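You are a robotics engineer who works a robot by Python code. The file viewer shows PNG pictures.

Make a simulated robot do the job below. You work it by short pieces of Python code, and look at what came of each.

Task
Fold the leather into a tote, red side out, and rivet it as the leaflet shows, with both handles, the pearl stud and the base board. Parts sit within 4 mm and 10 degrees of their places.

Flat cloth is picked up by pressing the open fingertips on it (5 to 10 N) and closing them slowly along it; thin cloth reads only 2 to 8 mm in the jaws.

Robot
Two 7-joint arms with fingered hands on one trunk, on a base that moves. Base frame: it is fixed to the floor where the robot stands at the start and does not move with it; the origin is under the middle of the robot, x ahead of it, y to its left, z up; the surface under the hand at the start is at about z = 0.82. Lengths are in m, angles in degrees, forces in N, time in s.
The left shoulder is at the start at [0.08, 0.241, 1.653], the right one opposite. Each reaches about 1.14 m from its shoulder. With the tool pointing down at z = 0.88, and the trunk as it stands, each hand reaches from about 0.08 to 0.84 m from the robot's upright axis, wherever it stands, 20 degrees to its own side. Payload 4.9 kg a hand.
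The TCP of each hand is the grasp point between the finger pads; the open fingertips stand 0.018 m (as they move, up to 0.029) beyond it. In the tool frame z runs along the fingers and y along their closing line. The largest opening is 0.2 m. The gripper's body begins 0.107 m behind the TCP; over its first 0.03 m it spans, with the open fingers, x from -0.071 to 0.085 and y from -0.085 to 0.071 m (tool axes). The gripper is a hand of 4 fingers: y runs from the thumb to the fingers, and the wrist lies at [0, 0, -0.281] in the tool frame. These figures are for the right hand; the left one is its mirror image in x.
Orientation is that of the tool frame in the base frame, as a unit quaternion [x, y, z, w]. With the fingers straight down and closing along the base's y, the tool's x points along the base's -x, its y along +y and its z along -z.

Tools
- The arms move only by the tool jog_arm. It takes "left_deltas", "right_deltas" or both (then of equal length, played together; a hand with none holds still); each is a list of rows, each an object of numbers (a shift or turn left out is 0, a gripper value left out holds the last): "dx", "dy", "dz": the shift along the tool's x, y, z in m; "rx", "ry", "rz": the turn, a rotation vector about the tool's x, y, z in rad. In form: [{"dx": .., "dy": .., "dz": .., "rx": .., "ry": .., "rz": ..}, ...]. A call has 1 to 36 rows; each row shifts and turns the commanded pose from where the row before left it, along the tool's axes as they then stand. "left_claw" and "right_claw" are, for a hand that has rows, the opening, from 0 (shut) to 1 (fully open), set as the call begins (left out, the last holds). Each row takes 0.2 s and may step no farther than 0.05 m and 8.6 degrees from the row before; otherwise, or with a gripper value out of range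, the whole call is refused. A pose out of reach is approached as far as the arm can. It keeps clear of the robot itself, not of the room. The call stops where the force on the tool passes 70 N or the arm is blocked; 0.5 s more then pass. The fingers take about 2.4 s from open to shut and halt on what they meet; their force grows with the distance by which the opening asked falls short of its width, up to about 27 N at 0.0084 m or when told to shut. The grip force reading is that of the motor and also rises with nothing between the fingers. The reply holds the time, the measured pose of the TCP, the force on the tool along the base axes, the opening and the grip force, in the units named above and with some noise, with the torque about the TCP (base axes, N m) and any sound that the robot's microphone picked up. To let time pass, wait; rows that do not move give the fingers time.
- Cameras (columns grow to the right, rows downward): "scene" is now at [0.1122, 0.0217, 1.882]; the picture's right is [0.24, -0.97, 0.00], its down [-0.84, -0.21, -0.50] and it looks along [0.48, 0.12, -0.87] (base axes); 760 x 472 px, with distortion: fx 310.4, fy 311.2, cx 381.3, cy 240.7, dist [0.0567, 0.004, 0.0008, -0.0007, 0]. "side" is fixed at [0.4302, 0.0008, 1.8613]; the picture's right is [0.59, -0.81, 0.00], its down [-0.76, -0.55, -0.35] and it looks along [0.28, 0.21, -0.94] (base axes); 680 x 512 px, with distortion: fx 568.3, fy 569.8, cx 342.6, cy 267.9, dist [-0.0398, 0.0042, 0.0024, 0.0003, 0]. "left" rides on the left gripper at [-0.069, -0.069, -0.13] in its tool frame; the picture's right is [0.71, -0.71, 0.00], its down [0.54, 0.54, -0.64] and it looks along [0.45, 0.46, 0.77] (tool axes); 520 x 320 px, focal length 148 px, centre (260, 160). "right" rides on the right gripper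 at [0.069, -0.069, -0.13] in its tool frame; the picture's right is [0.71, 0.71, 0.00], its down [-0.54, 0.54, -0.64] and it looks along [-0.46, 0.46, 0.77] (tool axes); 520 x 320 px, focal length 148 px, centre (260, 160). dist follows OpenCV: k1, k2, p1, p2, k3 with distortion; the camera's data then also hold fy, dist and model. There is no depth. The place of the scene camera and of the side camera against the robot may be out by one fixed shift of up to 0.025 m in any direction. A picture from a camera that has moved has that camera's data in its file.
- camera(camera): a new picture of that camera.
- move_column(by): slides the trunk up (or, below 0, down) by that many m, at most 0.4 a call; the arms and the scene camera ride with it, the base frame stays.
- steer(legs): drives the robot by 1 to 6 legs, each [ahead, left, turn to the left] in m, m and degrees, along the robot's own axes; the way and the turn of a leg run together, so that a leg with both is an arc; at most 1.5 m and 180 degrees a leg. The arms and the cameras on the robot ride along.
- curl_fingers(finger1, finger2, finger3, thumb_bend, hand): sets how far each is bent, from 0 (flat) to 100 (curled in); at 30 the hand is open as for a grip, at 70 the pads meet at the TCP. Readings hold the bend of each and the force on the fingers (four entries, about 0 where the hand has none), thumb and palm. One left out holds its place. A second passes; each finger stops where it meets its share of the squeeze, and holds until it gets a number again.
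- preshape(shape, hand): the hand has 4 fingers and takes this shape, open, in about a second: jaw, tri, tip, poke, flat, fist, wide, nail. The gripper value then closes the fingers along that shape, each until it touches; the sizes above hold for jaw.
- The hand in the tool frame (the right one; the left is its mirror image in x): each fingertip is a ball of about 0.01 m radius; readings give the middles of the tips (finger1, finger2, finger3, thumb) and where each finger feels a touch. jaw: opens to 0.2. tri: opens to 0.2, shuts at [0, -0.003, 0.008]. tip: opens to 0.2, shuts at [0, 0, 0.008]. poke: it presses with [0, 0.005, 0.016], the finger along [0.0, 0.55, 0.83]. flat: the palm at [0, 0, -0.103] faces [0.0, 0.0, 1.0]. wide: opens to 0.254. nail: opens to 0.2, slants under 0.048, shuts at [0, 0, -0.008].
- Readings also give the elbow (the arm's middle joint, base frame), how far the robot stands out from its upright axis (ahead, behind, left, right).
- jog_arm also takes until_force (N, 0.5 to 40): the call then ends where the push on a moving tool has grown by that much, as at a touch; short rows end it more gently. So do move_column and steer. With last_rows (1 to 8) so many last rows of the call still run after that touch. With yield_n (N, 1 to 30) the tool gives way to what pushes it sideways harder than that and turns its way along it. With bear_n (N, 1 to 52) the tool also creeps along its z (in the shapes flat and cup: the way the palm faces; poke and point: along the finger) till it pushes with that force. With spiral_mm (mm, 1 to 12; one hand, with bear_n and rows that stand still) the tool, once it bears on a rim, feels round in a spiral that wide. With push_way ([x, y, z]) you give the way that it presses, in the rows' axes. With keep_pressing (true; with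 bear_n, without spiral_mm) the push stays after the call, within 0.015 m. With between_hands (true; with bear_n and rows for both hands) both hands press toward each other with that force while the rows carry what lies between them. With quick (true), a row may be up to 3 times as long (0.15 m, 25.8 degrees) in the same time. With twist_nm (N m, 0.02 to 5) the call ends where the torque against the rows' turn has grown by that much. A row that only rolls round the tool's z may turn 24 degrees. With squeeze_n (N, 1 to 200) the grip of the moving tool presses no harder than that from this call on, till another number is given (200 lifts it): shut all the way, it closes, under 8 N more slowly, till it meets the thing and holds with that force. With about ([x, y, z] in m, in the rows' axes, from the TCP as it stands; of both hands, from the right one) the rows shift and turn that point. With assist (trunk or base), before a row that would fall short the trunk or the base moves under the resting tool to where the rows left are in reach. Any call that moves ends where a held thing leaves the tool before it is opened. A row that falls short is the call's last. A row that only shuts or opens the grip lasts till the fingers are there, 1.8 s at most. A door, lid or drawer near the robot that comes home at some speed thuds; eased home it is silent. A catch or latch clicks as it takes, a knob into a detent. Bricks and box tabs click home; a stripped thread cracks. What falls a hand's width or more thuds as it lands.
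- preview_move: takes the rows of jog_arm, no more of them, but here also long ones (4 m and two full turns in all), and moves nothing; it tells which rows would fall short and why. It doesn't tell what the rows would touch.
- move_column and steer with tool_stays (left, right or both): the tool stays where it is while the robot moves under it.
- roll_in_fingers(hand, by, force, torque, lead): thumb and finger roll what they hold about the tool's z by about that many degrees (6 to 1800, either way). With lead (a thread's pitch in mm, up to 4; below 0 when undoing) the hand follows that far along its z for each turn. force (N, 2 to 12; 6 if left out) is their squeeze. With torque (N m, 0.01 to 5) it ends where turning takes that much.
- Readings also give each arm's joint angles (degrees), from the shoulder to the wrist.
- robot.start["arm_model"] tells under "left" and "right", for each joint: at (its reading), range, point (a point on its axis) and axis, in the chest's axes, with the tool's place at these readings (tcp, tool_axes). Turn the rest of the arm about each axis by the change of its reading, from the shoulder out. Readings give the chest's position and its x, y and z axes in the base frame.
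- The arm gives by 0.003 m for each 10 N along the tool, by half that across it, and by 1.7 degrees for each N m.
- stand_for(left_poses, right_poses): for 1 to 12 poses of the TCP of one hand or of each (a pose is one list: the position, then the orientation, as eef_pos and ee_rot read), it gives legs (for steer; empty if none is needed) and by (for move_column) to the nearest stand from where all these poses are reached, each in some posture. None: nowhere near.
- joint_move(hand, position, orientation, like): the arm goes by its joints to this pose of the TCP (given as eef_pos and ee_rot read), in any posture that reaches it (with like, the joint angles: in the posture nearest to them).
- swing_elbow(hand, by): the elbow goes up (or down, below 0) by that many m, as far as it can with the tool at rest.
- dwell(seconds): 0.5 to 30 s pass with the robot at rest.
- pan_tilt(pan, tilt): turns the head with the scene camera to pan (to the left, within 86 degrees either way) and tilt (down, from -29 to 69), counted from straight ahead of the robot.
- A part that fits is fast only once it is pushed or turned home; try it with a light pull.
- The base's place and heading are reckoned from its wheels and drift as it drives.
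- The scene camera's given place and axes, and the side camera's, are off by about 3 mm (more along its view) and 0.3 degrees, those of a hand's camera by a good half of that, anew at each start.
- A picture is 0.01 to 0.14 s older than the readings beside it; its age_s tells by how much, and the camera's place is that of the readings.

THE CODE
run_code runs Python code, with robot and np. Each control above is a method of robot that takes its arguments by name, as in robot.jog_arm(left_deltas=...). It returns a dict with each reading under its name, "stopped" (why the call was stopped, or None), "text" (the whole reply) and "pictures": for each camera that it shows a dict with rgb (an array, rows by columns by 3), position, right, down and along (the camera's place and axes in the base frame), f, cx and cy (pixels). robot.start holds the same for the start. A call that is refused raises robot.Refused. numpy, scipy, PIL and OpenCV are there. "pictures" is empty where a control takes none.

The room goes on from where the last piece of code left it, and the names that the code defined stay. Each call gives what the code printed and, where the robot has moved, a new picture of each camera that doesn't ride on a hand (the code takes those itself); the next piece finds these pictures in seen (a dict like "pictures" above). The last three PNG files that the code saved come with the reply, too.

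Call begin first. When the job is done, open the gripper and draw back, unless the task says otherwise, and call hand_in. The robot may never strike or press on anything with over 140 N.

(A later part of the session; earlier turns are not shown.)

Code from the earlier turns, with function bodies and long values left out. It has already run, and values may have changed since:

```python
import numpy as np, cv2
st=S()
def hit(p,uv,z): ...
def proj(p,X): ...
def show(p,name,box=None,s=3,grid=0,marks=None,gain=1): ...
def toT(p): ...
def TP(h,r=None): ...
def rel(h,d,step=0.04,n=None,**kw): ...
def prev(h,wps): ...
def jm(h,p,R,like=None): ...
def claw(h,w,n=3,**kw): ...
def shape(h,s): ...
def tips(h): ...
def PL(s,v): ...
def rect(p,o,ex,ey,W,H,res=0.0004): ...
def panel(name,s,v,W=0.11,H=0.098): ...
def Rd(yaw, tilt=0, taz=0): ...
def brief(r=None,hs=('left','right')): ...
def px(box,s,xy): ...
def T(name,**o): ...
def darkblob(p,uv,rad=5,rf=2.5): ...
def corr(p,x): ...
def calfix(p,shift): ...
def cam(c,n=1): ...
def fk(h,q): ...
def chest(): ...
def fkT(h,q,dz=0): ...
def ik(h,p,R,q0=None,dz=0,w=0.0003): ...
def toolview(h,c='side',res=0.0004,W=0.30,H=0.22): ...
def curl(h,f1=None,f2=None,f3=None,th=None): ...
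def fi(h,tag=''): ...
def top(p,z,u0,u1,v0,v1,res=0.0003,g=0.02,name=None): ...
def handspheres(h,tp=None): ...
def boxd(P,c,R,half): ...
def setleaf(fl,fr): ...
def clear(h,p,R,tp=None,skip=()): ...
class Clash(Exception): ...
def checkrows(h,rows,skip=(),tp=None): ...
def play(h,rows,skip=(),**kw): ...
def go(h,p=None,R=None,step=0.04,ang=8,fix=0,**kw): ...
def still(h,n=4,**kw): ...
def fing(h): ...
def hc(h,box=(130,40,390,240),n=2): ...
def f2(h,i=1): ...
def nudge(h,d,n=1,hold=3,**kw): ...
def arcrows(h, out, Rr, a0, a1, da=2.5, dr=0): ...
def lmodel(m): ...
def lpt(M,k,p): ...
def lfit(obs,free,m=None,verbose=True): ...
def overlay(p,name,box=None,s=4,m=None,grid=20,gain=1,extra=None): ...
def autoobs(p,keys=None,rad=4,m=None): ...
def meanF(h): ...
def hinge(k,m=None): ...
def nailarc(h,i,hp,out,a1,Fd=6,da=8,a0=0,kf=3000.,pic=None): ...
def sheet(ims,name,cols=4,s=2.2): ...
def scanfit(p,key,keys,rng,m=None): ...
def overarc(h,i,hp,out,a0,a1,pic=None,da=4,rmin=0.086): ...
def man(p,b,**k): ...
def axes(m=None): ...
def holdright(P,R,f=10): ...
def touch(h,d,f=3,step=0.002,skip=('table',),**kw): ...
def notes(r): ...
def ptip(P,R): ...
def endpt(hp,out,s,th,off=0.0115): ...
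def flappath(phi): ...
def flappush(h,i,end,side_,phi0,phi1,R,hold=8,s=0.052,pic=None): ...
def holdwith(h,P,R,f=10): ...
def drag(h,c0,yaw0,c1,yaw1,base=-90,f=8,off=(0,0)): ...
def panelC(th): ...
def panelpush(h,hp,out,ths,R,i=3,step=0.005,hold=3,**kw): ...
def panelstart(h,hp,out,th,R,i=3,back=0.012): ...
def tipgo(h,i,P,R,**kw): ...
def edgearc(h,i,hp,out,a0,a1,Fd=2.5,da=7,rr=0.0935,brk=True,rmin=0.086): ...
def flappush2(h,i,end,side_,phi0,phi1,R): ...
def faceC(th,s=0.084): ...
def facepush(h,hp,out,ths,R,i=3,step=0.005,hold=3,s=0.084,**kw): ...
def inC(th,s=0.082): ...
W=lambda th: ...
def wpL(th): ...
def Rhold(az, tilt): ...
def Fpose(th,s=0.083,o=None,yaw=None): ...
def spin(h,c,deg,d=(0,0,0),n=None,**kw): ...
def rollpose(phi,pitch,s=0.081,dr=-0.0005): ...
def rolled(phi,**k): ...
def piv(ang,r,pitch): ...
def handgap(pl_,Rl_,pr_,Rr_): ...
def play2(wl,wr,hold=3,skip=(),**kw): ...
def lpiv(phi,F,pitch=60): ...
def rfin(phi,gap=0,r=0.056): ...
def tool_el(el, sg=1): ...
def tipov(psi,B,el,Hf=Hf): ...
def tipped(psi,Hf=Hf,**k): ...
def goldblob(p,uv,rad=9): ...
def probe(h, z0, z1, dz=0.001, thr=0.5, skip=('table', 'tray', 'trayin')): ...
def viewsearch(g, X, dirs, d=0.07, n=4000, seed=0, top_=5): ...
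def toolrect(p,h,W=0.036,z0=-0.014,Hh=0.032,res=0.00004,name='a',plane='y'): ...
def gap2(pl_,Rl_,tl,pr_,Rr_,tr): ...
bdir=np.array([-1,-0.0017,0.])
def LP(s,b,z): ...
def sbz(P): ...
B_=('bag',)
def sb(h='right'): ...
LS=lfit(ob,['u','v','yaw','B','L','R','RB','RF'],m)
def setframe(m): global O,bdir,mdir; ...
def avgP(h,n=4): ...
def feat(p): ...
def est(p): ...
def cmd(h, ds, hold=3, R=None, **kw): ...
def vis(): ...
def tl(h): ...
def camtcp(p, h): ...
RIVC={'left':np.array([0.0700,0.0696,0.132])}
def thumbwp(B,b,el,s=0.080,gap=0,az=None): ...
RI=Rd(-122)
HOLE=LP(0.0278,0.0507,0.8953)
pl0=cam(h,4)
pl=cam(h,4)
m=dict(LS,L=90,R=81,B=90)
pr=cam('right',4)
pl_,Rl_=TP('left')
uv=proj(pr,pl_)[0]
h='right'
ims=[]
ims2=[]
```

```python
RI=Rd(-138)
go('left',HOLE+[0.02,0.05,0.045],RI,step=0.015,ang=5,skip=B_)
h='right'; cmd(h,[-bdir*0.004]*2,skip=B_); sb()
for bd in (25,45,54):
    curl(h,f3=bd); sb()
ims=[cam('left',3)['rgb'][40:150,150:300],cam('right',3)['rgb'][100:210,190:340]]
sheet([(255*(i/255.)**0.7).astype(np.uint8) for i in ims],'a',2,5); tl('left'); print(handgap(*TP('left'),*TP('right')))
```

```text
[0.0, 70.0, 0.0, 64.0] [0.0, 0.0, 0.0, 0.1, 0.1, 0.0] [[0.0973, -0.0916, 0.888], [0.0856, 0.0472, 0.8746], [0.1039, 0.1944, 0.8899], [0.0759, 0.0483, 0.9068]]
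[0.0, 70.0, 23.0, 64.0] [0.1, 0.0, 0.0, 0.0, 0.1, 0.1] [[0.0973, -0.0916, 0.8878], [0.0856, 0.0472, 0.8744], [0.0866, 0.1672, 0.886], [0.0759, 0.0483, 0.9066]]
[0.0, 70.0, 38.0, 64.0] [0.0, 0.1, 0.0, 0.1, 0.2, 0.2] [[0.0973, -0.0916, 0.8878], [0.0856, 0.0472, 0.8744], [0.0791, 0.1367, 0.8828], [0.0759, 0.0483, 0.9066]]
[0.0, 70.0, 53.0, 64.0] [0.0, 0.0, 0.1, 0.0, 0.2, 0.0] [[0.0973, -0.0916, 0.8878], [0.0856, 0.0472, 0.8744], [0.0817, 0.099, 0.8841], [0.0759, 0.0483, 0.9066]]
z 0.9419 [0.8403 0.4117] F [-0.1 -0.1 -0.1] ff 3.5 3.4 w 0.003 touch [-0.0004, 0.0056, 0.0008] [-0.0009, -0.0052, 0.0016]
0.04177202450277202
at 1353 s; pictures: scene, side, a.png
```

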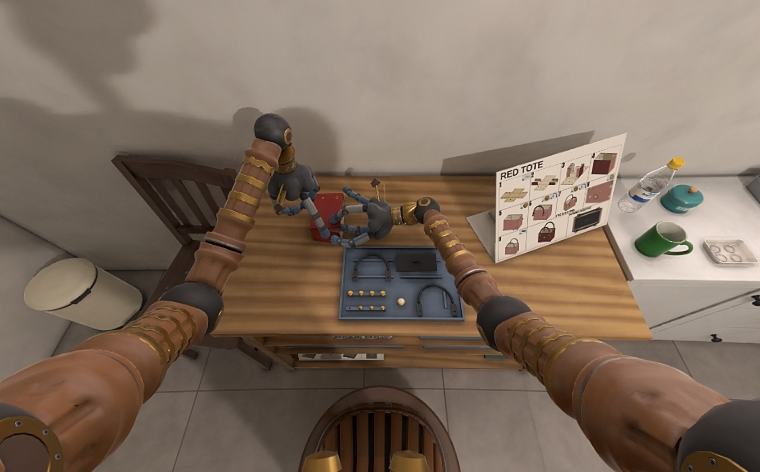

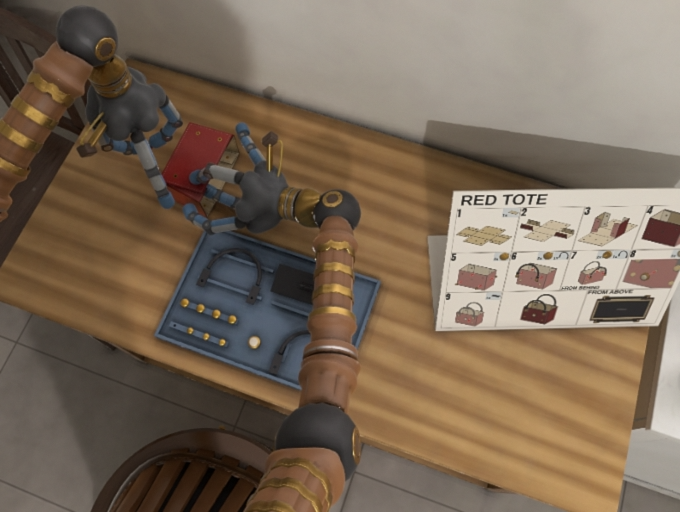

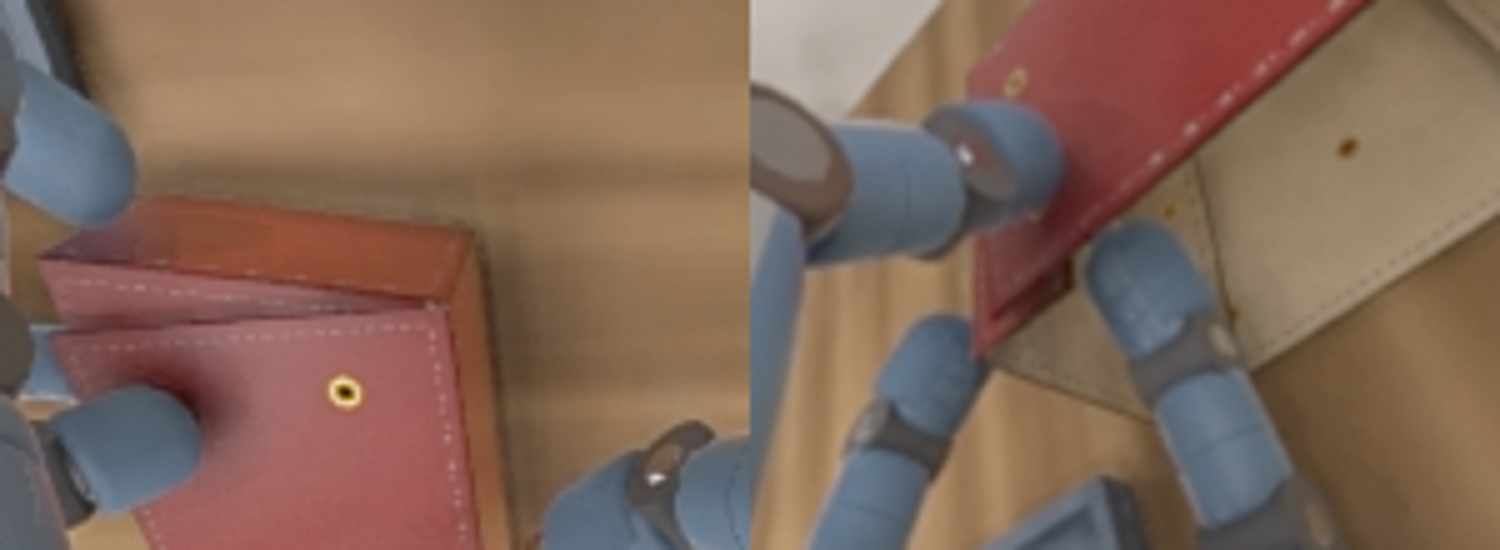

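```python
h='right'; ims=[]
go('left',HOLE+[0.015,0.02,0.03],RI,step=0.01,skip=B_); print(handgap(*TP('left'),*TP('right')))
def two(): 
    a_=cam('left',3); b_=cam('right',3); c=proj(a_,LP(0.06,0.06,0.89))[0].astype(int)
    return [(255*(i/255.)**0.7).astype(np.uint8) for i in (a_['rgb'][c[1]-40:c[1]+30,c[0]-50:c[0]+60],b_['rgb'][120:190,205:315])]
for bd in (58,60):
    curl(h,f3=bd); sb(); ims+=two()
sheet(ims,'a',2,6.5)
```

```text
0.014019091254553338
[0.0, 70.0, 57.0, 64.0] [0.0, 0.1, 0.0, 0.1, 0.1, 0.0] [[0.0974, -0.0915, 0.8878], [0.0858, 0.0472, 0.8744], [0.0828, 0.0892, 0.8838], [0.0761, 0.0484, 0.9066]]
[0.0, 70.0, 60.0, 64.0] [0.0, 0.0, 0.4, 0.0, 0.2, 0.0] [[0.0974, -0.0914, 0.8878], [0.0857, 0.0473, 0.8744], [0.0838, 0.083, 0.8841], [0.076, 0.0477, 0.9081]]
at 1356 s; pictures: scene, side, a.png
```

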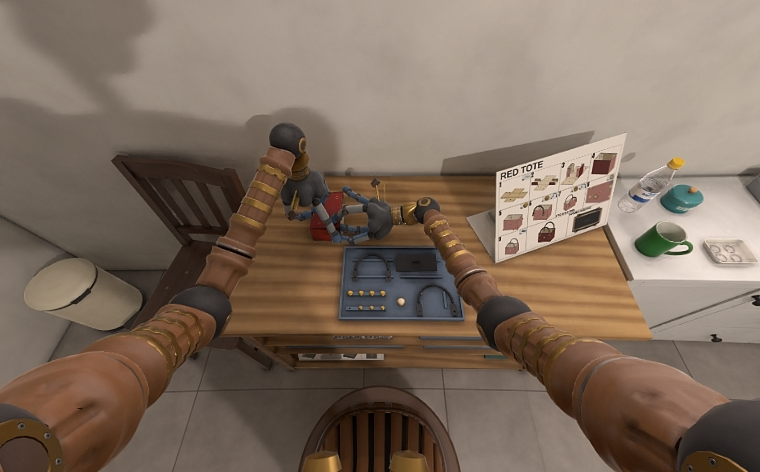

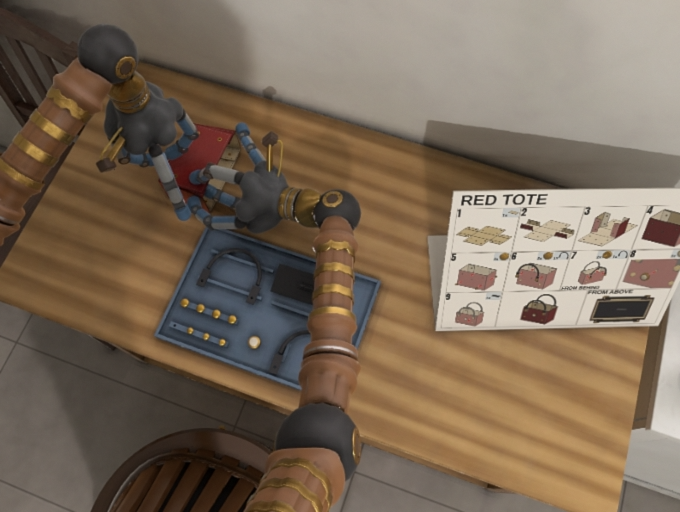

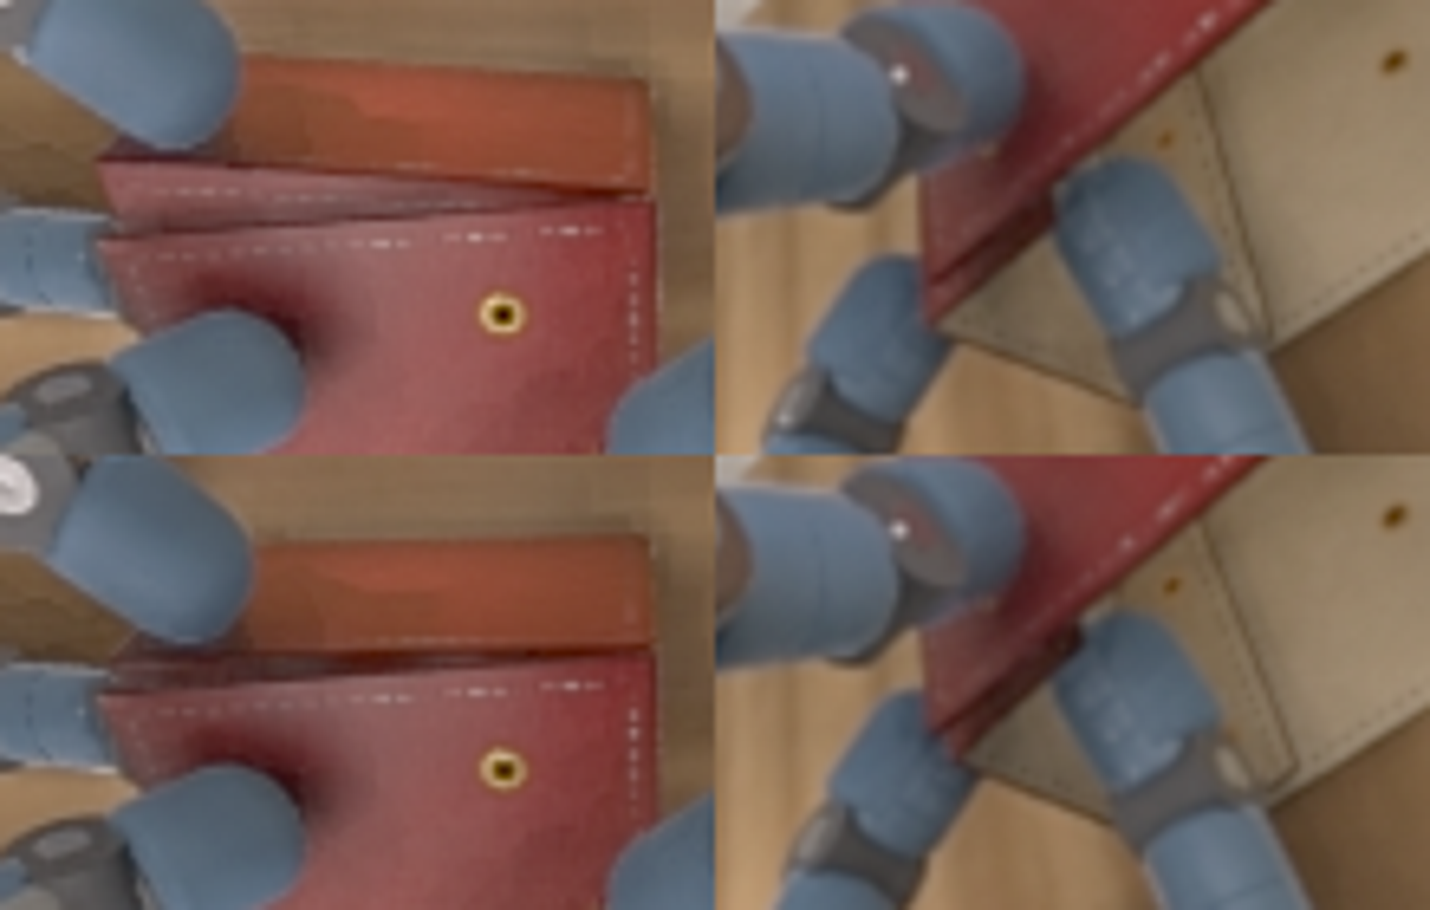

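```python
h='right'; ims=[]
cmd(h,[(0,0,-0.0022)],skip=B_); sb(); ims+=two()
curl(h,f3=61); sb(); ims+=two()
sheet(ims,'a',2,6.5)
```

```text
[0.0, 70.0, 60.0, 64.0] [0.1, 0.0, 0.0, 0.0, 0.1, 0.1] [[0.0977, -0.0909, 0.8837], [0.086, 0.0478, 0.8703], [0.0841, 0.0835, 0.88], [0.0763, 0.0482, 0.904]]
[0.0, 70.0, 61.0, 64.0] [0.0, 0.0, 0.2, 0.0, 0.1, 0.1] [[0.0978, -0.0908, 0.8837], [0.0861, 0.0479, 0.8703], [0.0835, 0.0801, 0.8798], [0.0764, 0.0483, 0.904]]
at 1358 s; pictures: scene, side, a.png
```

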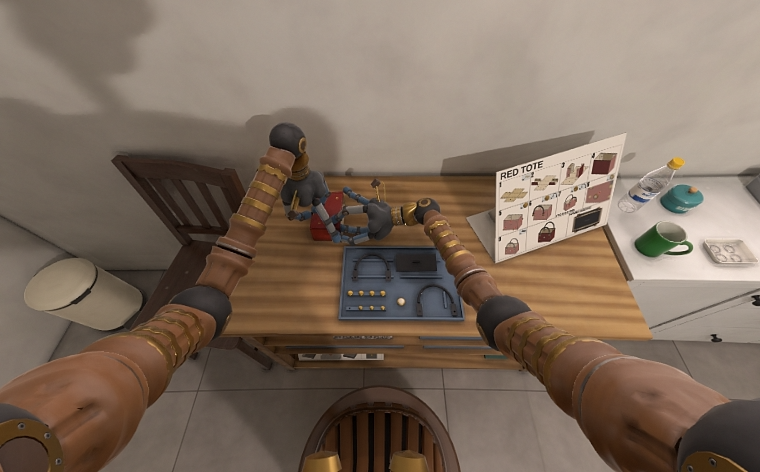

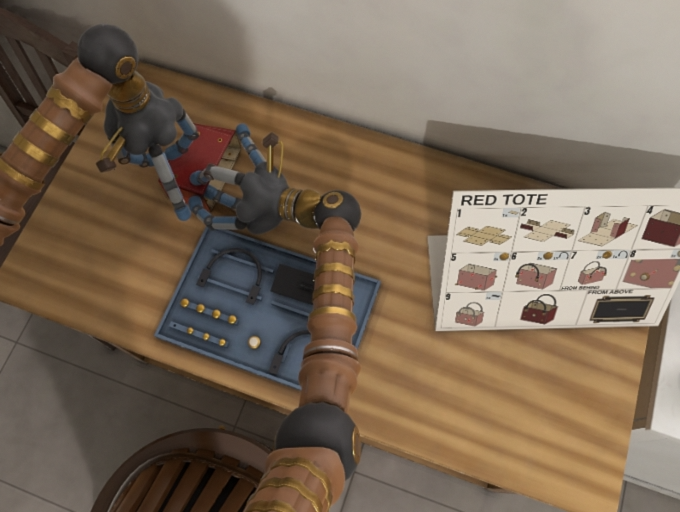

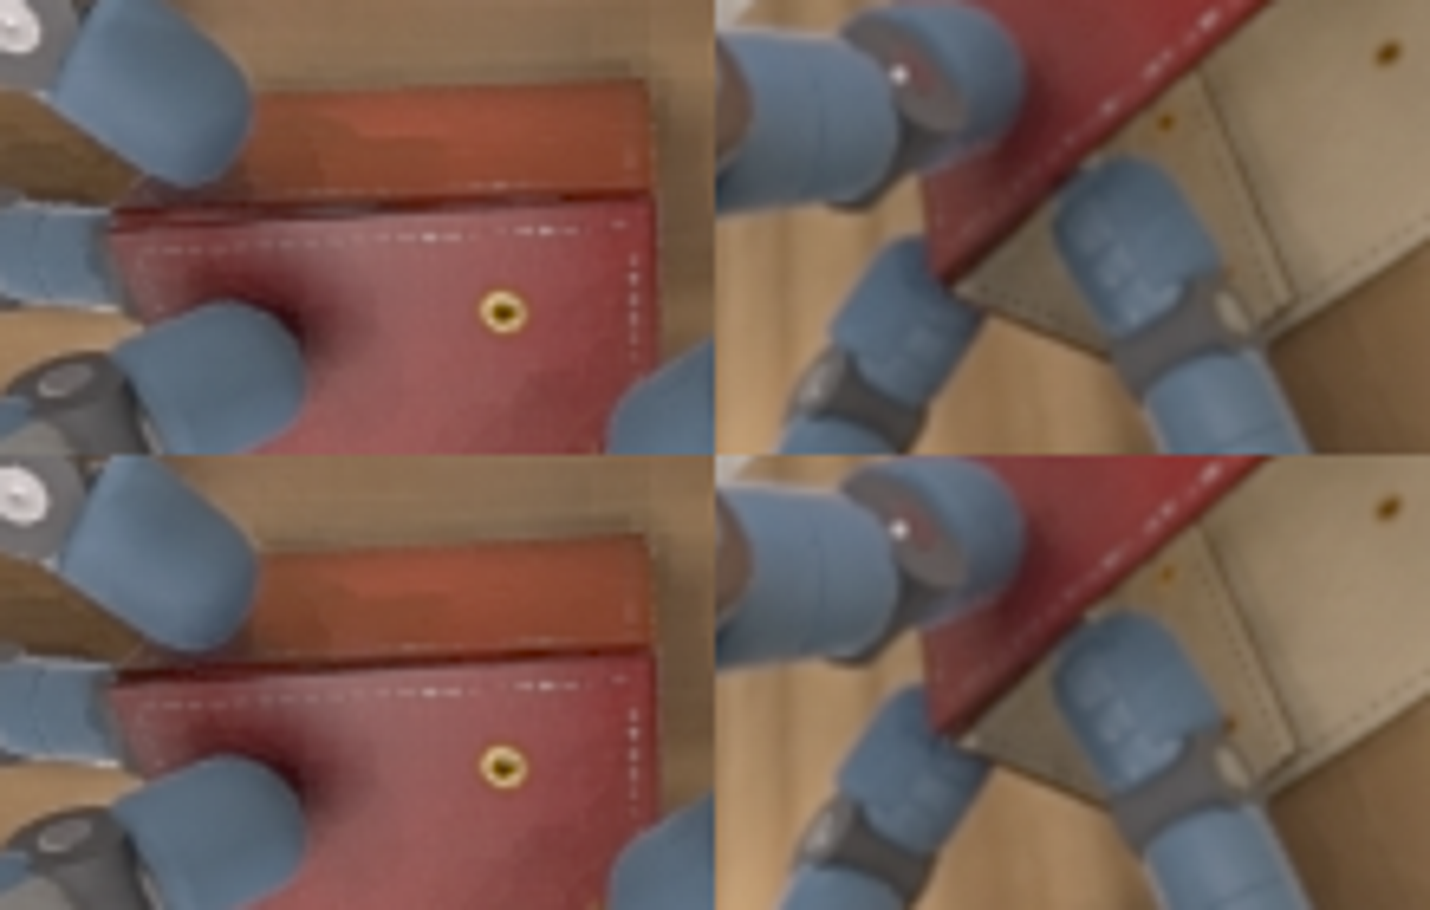

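```python
h='right'; ims=[]
for bd in (72.5,73.5,74.3,75,75.7,76.5):
    curl(h,f2=bd); sb()
    if st.r['right_finger forces'][1]>2.0: break
print(st.r['right_touch']); fing(h); ims+=two()
sheet(ims,'a',2,6.5); tl('left')
```

```text
[0.0, 72.0, 61.0, 64.0] [0.1, 0.1, 0.2, 0.1, 0.1, 0.0] [[0.0977, -0.0909, 0.8837], [0.0873, 0.0482, 0.8752], [0.0835, 0.08, 0.8798], [0.0763, 0.0482, 0.904]]
[0.0, 73.0, 61.0, 64.0] [0.1, 0.1, 0.1, 0.0, 0.2, 0.0] [[0.0977, -0.0909, 0.8837], [0.0886, 0.0484, 0.8783], [0.0835, 0.08, 0.8798], [0.0763, 0.0482, 0.904]]
[0.0, 74.0, 61.0, 64.0] [0.0, 1.0, 0.1, 0.1, 0.8, 0.1] [[0.0976, -0.091, 0.8836], [0.0896, 0.0482, 0.8812], [0.0834, 0.08, 0.8797], [0.0762, 0.0482, 0.9039]]
[0.0, 75.0, 61.0, 64.0] [0.0, 1.8, 0.2, 0.0, 1.6, 0.0] [[0.0976, -0.091, 0.8837], [0.0922, 0.0493, 0.8827], [0.0834, 0.08, 0.8798], [0.0763, 0.0482, 0.904]]
[1.0, 75.0, 61.0, 64.0] [0.2, 1.8, 0.0, 0.0, 1.9, 0.1] [[0.0966, -0.0895, 0.8831], [0.0907, 0.0489, 0.8841], [0.0835, 0.08, 0.8798], [0.0752, 0.0494, 0.9045]]
[11.0, 76.0, 61.0, 64.0] [0.1, 2.9, 0.0, 0.1, 2.8, 0.0] [[0.0939, -0.0871, 0.8824], [0.0917, 0.0482, 0.8847], [0.0834, 0.0799, 0.8798], [0.0751, 0.0493, 0.9045]]
[None, [0.0003, -0.0101, -0.0042], None, [0.0001, -0.0183, 0.0099]]
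  ff [0.1, 2.9, 0.0, 0.1, 2.8, 0.0] w 0.1233 gf 3.1 meanF [0.4 0.  0.1] p [0.8209 0.299  0.8818] tips [[0.8207, 0.2981, 0.8847], [0.8201, 0.3147, 0.9045]] touch [None, [0.8211, 0.2977, 0.8927], None, [0.8212, 0.3136, 0.8967]]
z 0.9238 [0.8349 0.3811] F [-0.1 -0.1  0.1] ff 4.3 4.3 w 0.0032 touch [-0.001, 0.0064, 0.001] [-0.0011, -0.0043, 0.0014]
at 1364 s; pictures: scene, side, a.png
```

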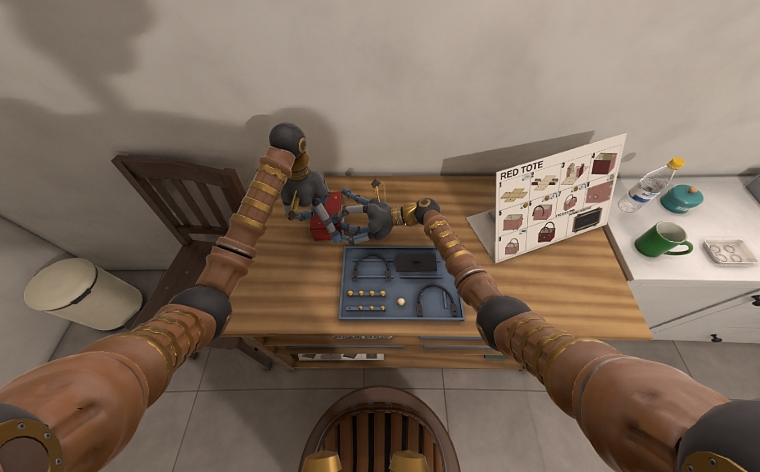

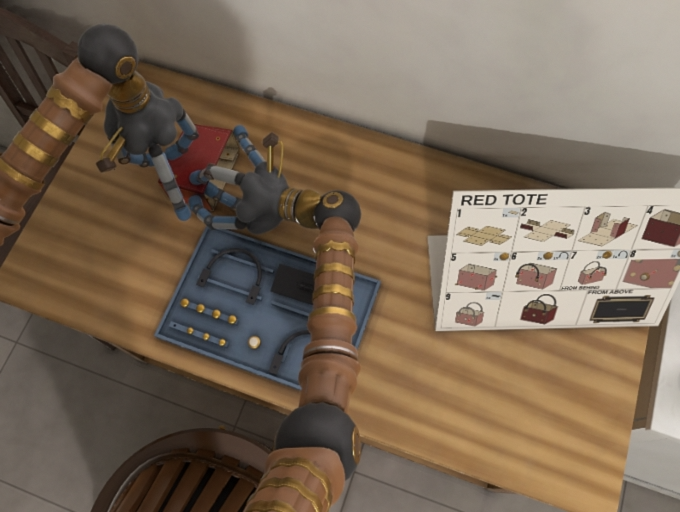

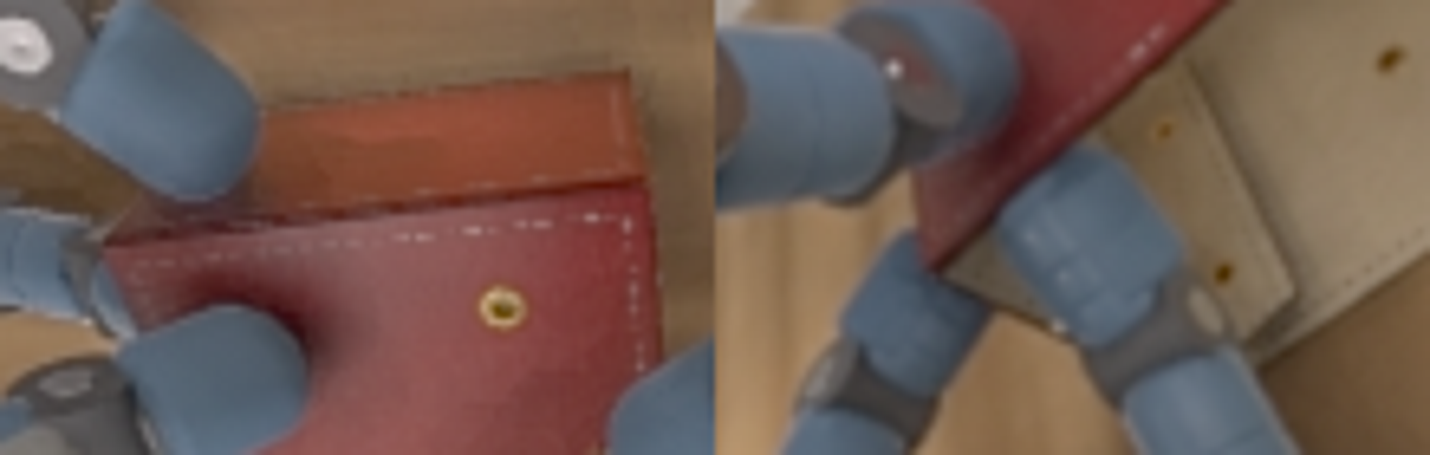

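```python
def ring(p,uv,rad=9,dbg=False):
    x0,y0=int(round(uv[0])),int(round(uv[1])); k=6
    I=p['rgb'][y0-rad:y0+rad+1,x0-rad:x0+rad+1].astype(np.float32); I=cv2.resize(I,None,fx=k,fy=k,interpolation=cv2.INTER_CUBIC)
    s=(I[...,1]-I[...,2])/(I[...,0]+15); bg=np.median(s); M=(s>bg+0.45*(np.percentile(s,99)-bg)).astype(np.uint8)
    M=cv2.morphologyEx(M,cv2.MORPH_CLOSE,np.ones((7,7),np.uint8))
    cs,_=cv2.findContours(M,cv2.RETR_EXTERNAL,cv2.CHAIN_APPROX_NONE); cs=[c for c in cs if len(c)>30]
    if not cs: return None
    c=max(cs,key=cv2.contourArea); hull=cv2.convexHull(c); mo=cv2.moments(hull); cen=np.array([mo['m10'],mo['m01']])/mo['m00']
    if dbg: print('ring d px',2*np.sqrt(mo['m00']/np.pi)/k)
    return np.array([x0-rad,y0-rad])+(cen+0.5)/k-0.5
def holeerr(h,Xg,zs=None,n=3,det=ring,rad=9,dbg=False):
    # horizontal vector from the held rivet's axis to the hole, and the hole's place; camera height taken from the TCP reading
    p=cam(h,n); _,R=camtcp(p,h); Xr=p['position']+R.apply(RIVC[h]); t=TP(h)[0]
    uv=det(p,proj(p,Xg+(Xr-t))[0],rad) 
    z=(Xg[2] if zs is None else zs)+(Xr[2]-t[2]); Xh=hit(p,uv,z)[0]; e=Xh-Xr
    if dbg: show(p,'a',(uv[0]-45,uv[1]-30,uv[0]+45,uv[1]+40),10,marks=[uv])
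    return e[:2],np.r_[t[:2]+e[:2],Xg[2]],p
h='left'; est_=[]
xax=RI.apply([1,0,0]); print(xax)
for off in (0.020,0.014,0.014):
    go(h,HOLE+xax*off+[0,0,0.017],RI,step=0.006,skip=B_); still(h,2)
    e,X,p=holeerr(h,HOLE,dbg=True); est_.append(X); print(e,X,round(handgap(*TP('left'),*TP('right')),3))
    cmd(h,[(0,0,0.004)],hold=0,skip=B_)
pr=cam('right',3); uv=ring(pr,proj(pr,X)[0],6); print('right cam',hit(pr,uv,0.8953))
```

```text
[0.7431 0.6691 0.    ]
[-0.018 -0.015] [0.8167 0.3598 0.8953] 0.012
[-0.012  -0.0101] [0.8166 0.3621 0.8953] 0.014
[-0.012  -0.0111] [0.8181 0.362  0.8953] 0.014
right cam [[0.8156 0.362  0.8953]]
at 1369 s; pictures: scene, side, a.png
```

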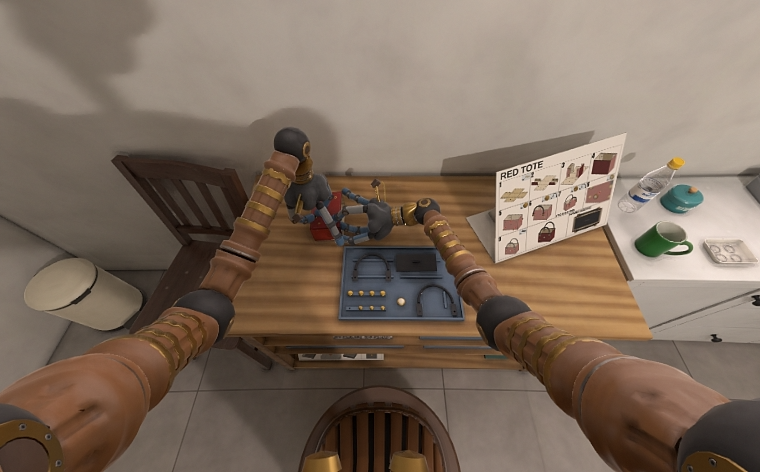

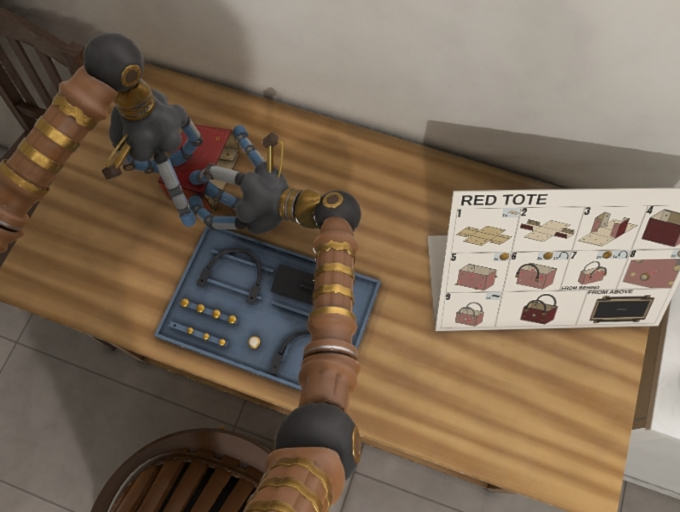

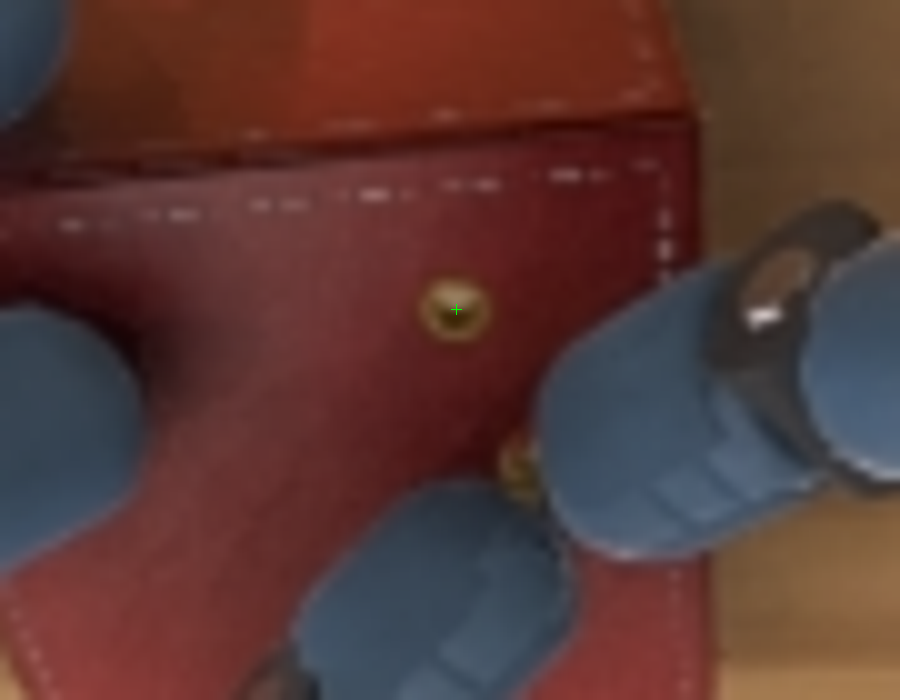

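```python
h='left'; HOLE=np.array([0.8171,0.3613,0.8953]); es=[];zs=[]
for i in range(4):
    cmd(h,[(0,0,0.004)]*(i>0)+[(0,0,-0.004)],R=RI,skip=B_); e,X,p=holeerr(h,HOLE); es.append(e); zs.append(TP(h)[0][2]); print(e,X,zs[-1])
e=np.mean(es,0); zc=np.mean(zs); print(e,zc)
cmd(h,[np.r_[e/2,0]]*2+[(0,0,0.9115-zc)],R=RI,skip=B_); zc=0.9115; tl(h)
def sideview(g,X,name='b',w=22,s=16):
    pr=cam(g,4); uv=proj(pr,X)[0]; show(pr,name,(uv[0]-w-6,uv[1]-w,uv[0]+w+6,uv[1]+w-6),s,gain=1.6,marks=proj(pr,[X+[0,0,0.012],X+[0,0,0.018]])); return pr
pr=sideview('right',np.array([0.8156,0.362,0.8953])); pl=cam(h,3); show(pl,'a',(230,120,290,180),12)
```

```text
[-0.0113 -0.011 ] [0.8175 0.3612 0.8953] 0.9125
[-0.0122 -0.0114] [0.8169 0.3615 0.8953] 0.9124
[-0.0122 -0.0113] [0.8174 0.3618 0.8953] 0.9131
[-0.0122 -0.0122] [0.8171 0.3607 0.8953] 0.9124
[-0.012  -0.0115] 0.9126
z 0.9102 [0.8164 0.3618] F [ 0.1 -0.1 -0.2] ff 3.4 3.6 w 0.0031 touch [-0.001, 0.0051, 0.001] [0.0, -0.0063, 0.0015]
at 1375 s; pictures: scene, side, b.png, a.png
```

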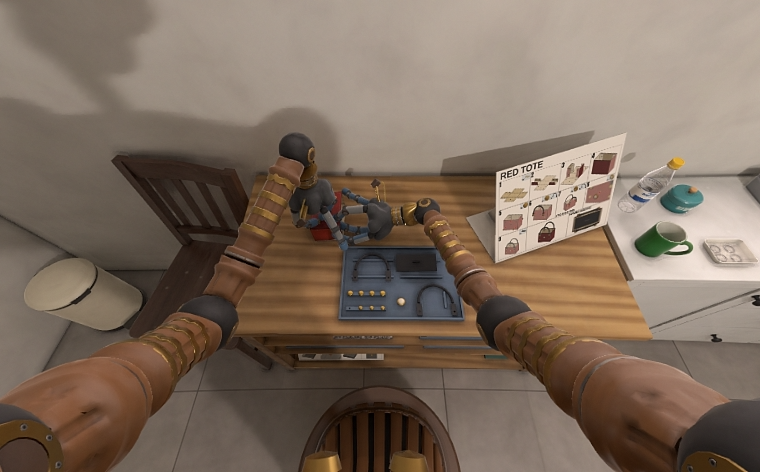

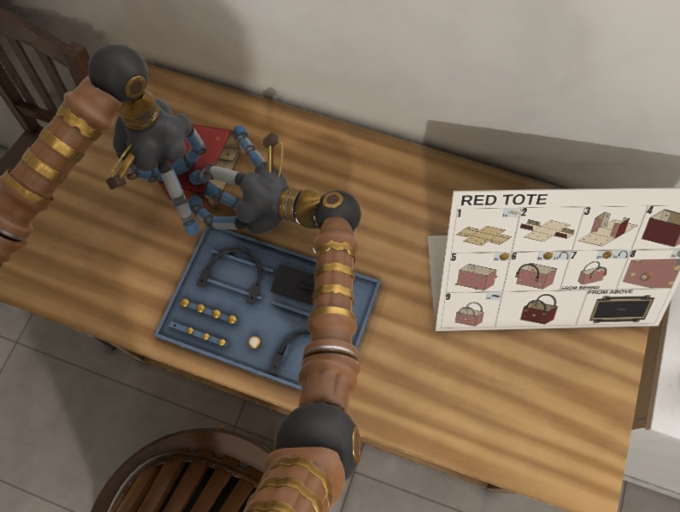

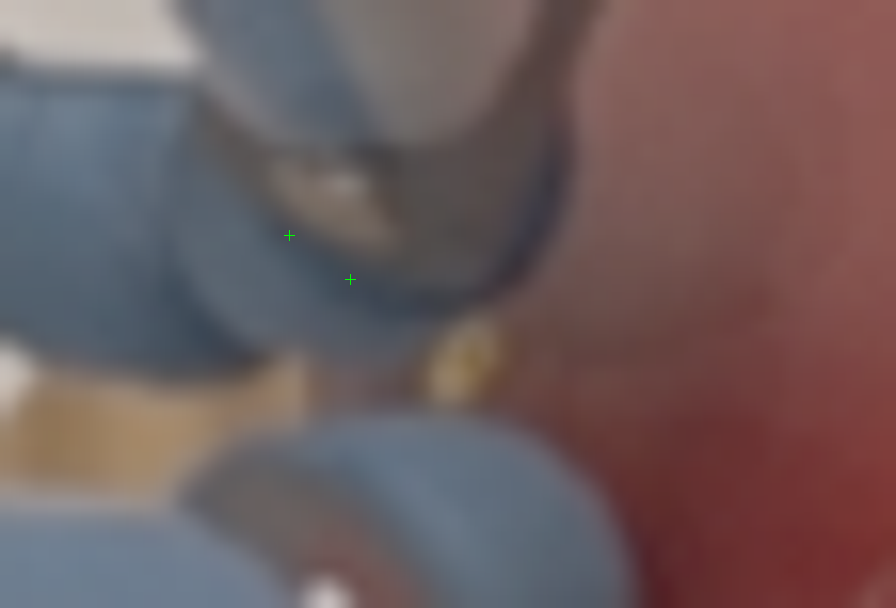

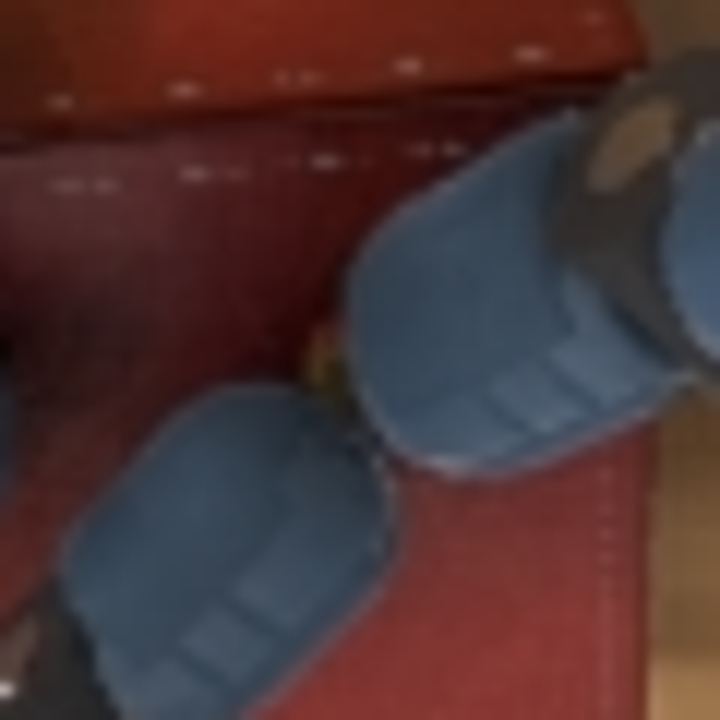

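```python
h='left'
def step_in(h,n,R,dz=0.001,fmax=1.2,g=None):
    g=g or ('right' if h=='left' else 'left')
    for i in range(n):
        cmd(h,[(0,0,-dz)],R=R,hold=4,skip=B_); ff=st.r[h+'_finger forces']; F=meanF(h)
        print('z %.4f'%TP(h)[0][2],TP(h)[0][:2],'F',F.round(1),'ff',ff[1],ff[4],'side',ff[0],ff[2],'w',st.r[h+'_gripper_width'],'| other',st.r[g+'_finger forces'][:5],meanF(g).round(1))
        if F[2]>fmax: break
step_in(h,11,RI)
```

```text
z 0.9102 [0.8176 0.361 ] F [ 0.1  0.1 -0.2] ff 3.5 3.5 side 0.0 0.0 w 0.0031 | other [0.1, 3.0, 0.1, 0.1, 3.1] [0.2 0.3 0.2]
z 0.9086 [0.8175 0.362 ] F [-0.  -0.   0.1] ff 3.5 3.8 side 0.0 0.0 w 0.0038 | other [0.1, 2.9, 0.1, 0.1, 3.1] [0.  0.4 0. ]
z 0.9083 [0.8167 0.3614] F [-0.  -0.   0.1] ff 3.7 3.6 side 0.1 0.1 w 0.0038 | other [0.0, 2.9, 0.1, 0.0, 3.1] [0.2 0.1 0.3]
z 0.9070 [0.8184 0.3614] F [-0.2 -0.2  0. ] ff 3.6 3.5 side 0.1 0.0 w 0.0038 | other [0.1, 2.8, 0.1, 0.0, 3.1] [0.2 0.5 0. ]
z 0.9065 [0.8177 0.36  ] F [-0.1  0.1 -0. ] ff 3.2 3.2 side 0.0 0.1 w 0.0033 | other [0.0, 3.0, 0.1, 0.0, 3.1] [0.3 0.2 0.4]
z 0.9050 [0.8173 0.3602] F [-0.1  0.3 -0.2] ff 3.5 3.3 side 0.0 0.0 w 0.0039 | other [0.0, 2.8, 0.0, 0.0, 3.1] [0.2 0.2 0.2]
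z 0.9042 [0.8169 0.3615] F [-0.   0.2 -0.2] ff 3.5 3.4 side 0.0 0.0 w 0.0039 | other [0.1, 2.9, 0.1, 0.1, 3.1] [ 0.5  0.3 -0.1]
z 0.9027 [0.8173 0.3608] F [-0.3  0.6 -0. ] ff 3.2 3.6 side 0.1 0.1 w 0.0039 | other [0.0, 2.8, 0.1, 0.1, 3.2] [0.1 0.1 0.3]
z 0.9026 [0.8175 0.3598] F [-0.8  0.6  0.9] ff 3.2 4.5 side 0.0 0.0 w 0.0042 | other [0.0, 3.4, 0.0, 0.0, 2.8] [ 0.3 -0.4  0.4]
z 0.8997 [0.8177 0.3605] F [-0.3  0.2  0.4] ff 3.5 3.8 side 0.0 0.0 w 0.0042 | other [0.1, 2.4, 0.2, 0.0, 2.7] [ 0.4 -0.9  0.6]
z 0.8997 [0.8179 0.3607] F [-0.1  0.3  0.6] ff 3.5 3.7 side 0.0 0.0 w 0.0043 | other [0.2, 2.4, 0.0, 0.0, 2.8] [ 0.3 -0.5  0.3]
at 1387 s; pictures: scene, side
```

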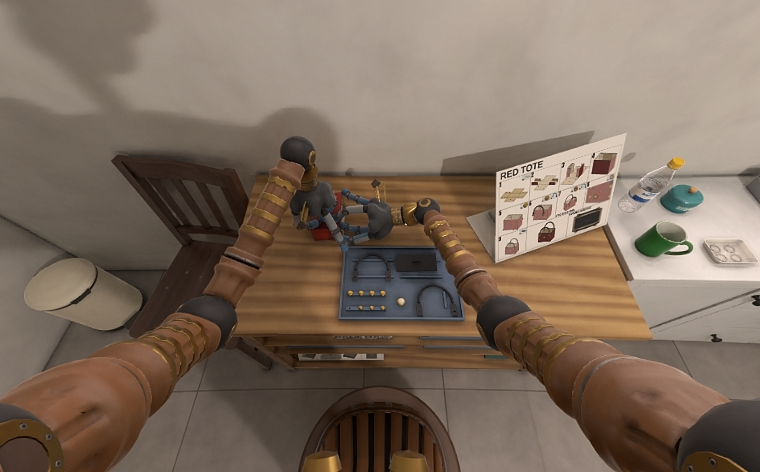

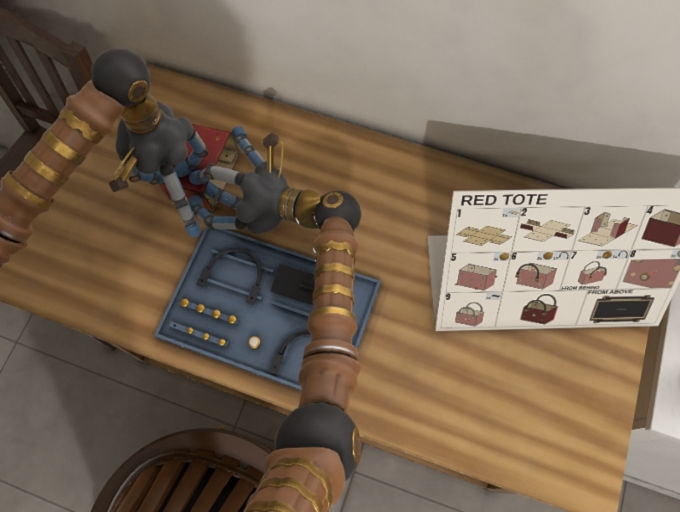

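```python
h='left'; ims=two()
step_in(h,6,RI,fmax=3); ims+=two(); sheet(ims,'a',2,6.5); fing('right'); fing('left')
```

```text
z 0.8991 [0.8181 0.3615] F [0.1 0.1 0.2] ff 3.7 3.6 side 0.0 0.0 w 0.0043 | other [0.1, 2.4, 0.1, 0.0, 2.7] [ 0.2 -0.3  0.8]
z 0.8988 [0.8182 0.361 ] F [-0.2  0.3  2.2] ff 3.9 5.0 side 0.0 0.0 w 0.0048 | other [0.2, 2.6, 0.0, 0.1, 2.3] [ 0.2 -1.  -0.1]
  >>heard: snap
z 0.8986 [0.8178 0.3612] F [-2.   0.6  4.7] ff 4.5 6.5 side 0.0 0.1 w 0.0048 | other [0.2, 2.9, 0.1, 0.1, 2.1] [ 0.4 -1.1 -0. ]
  ff [0.2, 2.9, 0.1, 0.1, 2.1, 0.0] w 0.12 gf 2.7 meanF [ 0.4 -1.1 -0. ] p [0.8206 0.2985 0.8818] tips [[0.8212, 0.2979, 0.8842], [0.8198, 0.3141, 0.9045]] touch [None, [0.8213, 0.2977, 0.8919], None, [0.821, 0.3145, 0.8955]]
  ff [0.0, 4.5, 0.1, 0.1, 6.5, 0.0] w 0.0048 gf 4.1 meanF [-2.   0.6  4.7] p [0.8178 0.3612 0.8986] tips [[0.8252, 0.3535, 0.9079], [0.8098, 0.3691, 0.9065]] touch [None, [0.8208, 0.3566, 0.8982], None, [0.8136, 0.3648, 0.8981]]
at 1390 s; pictures: scene, side, a.png
```

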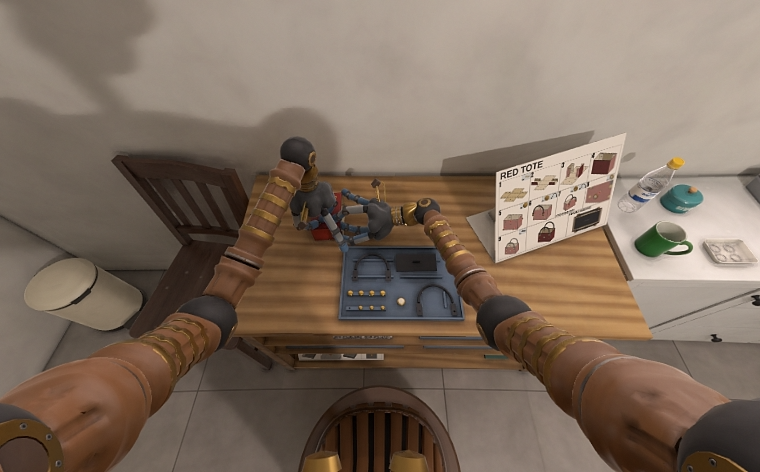

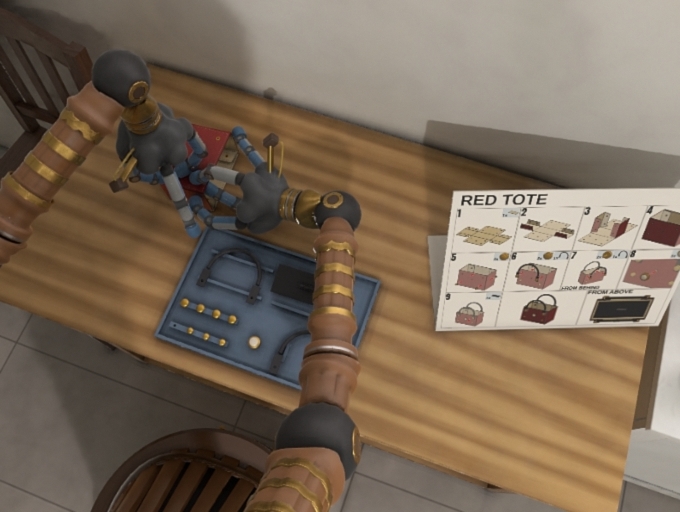

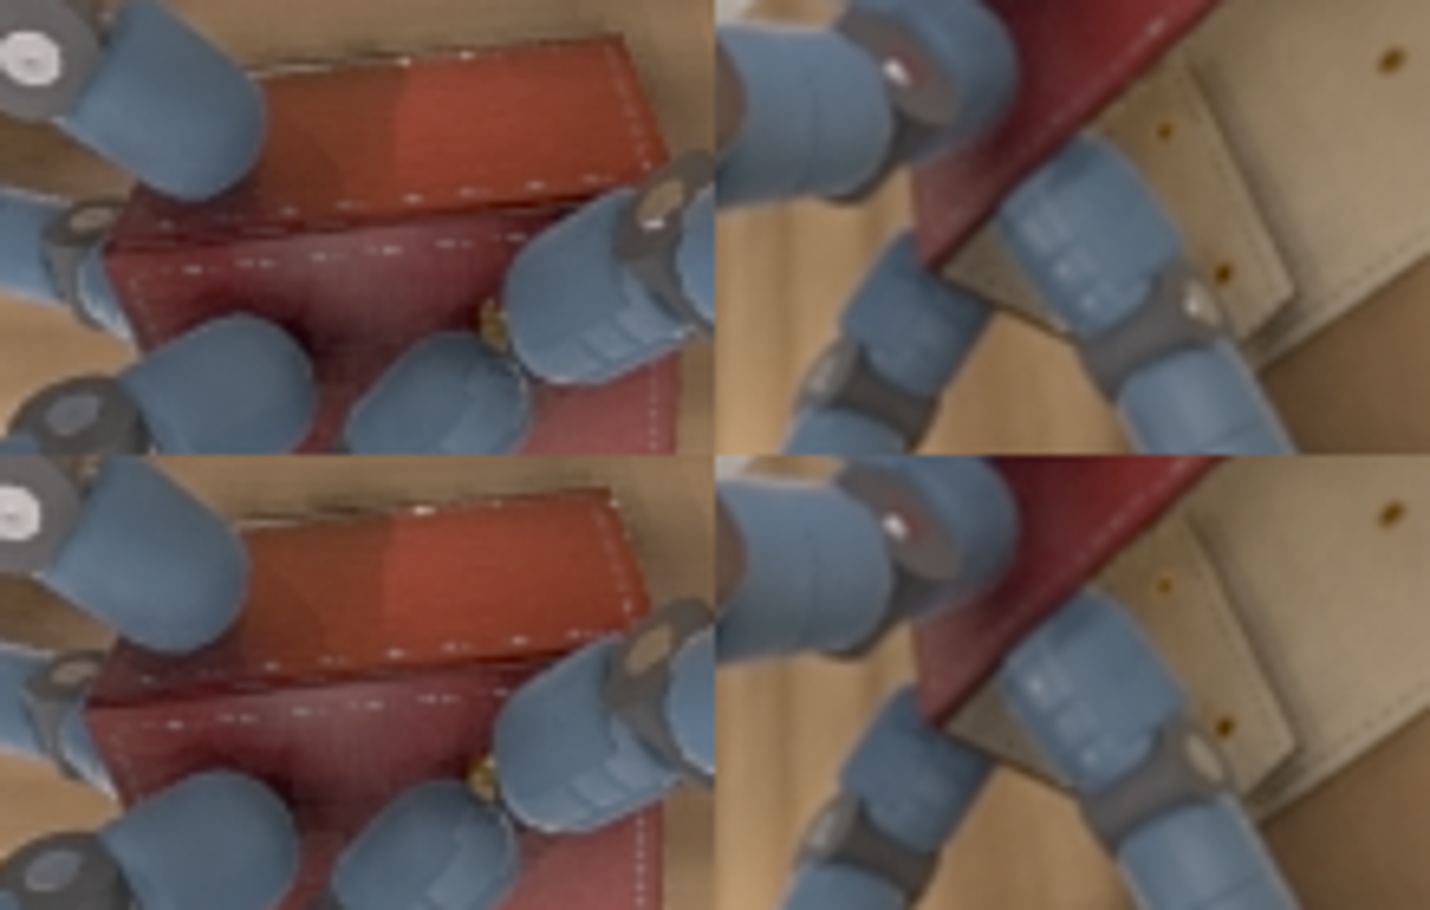

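```python
h='left'
for i in range(4):
    cmd(h,[(0,0,0.0015)],R=RI,hold=4,skip=B_); tl(h); print('   other',st.r['right_finger forces'],meanF('right').round(1))
    if meanF(h)[2]<-1.2: break
cmd(h,[(0,0,-0.0025)],R=RI,skip=B_)
claw(h,0.014,n=5,skip=B_); tl(h); print(handgap(*TP('left'),*TP('right')))
cmd(h,[(0,0,0.01),(0.01,0.02,0.02)],R=RI,skip=B_); ims=two(); sheet(ims,'a',2,6.5)
```

```text
z 0.8987 [0.8179 0.3611] F [-0.9  1.7  3.1] ff 3.9 5.8 w 0.0046 touch [0.0003, 0.0062, 0.0003] [-0.0019, -0.0054, 0.001]
   other [0.1, 3.0, 0.1, 0.0, 2.1, 0.0] [ 0.2 -1.2 -0.1]
z 0.8994 [0.8179 0.3604] F [-1.   1.6 -0.6] ff 2.6 4.6 w 0.0041 touch [0.0002, 0.0045, 0.0009] [-0.0005, -0.0062, 0.0012]
   other [0.1, 2.3, 0.0, 0.0, 2.6, 0.0] [ 0.8 -1.4  0.4]
z 0.8995 [0.8179 0.3601] F [-0.7  2.  -1.3] ff 2.2 4.3 w 0.0037 touch [0.0004, 0.0056, 0.0008] [-0.0009, -0.0059, 0.0009]
   other [0.0, 2.7, 0.0, 0.0, 3.5, 0.2] [ 0.7 -1.9  0.7]
z 0.8995 [0.8173 0.3614] F [-0.3  0.2  0.4] ff 0.0 0.0 w 0.0134 touch None None
0.009019518194713494
at 1398 s; pictures: scene, side, a.png
```

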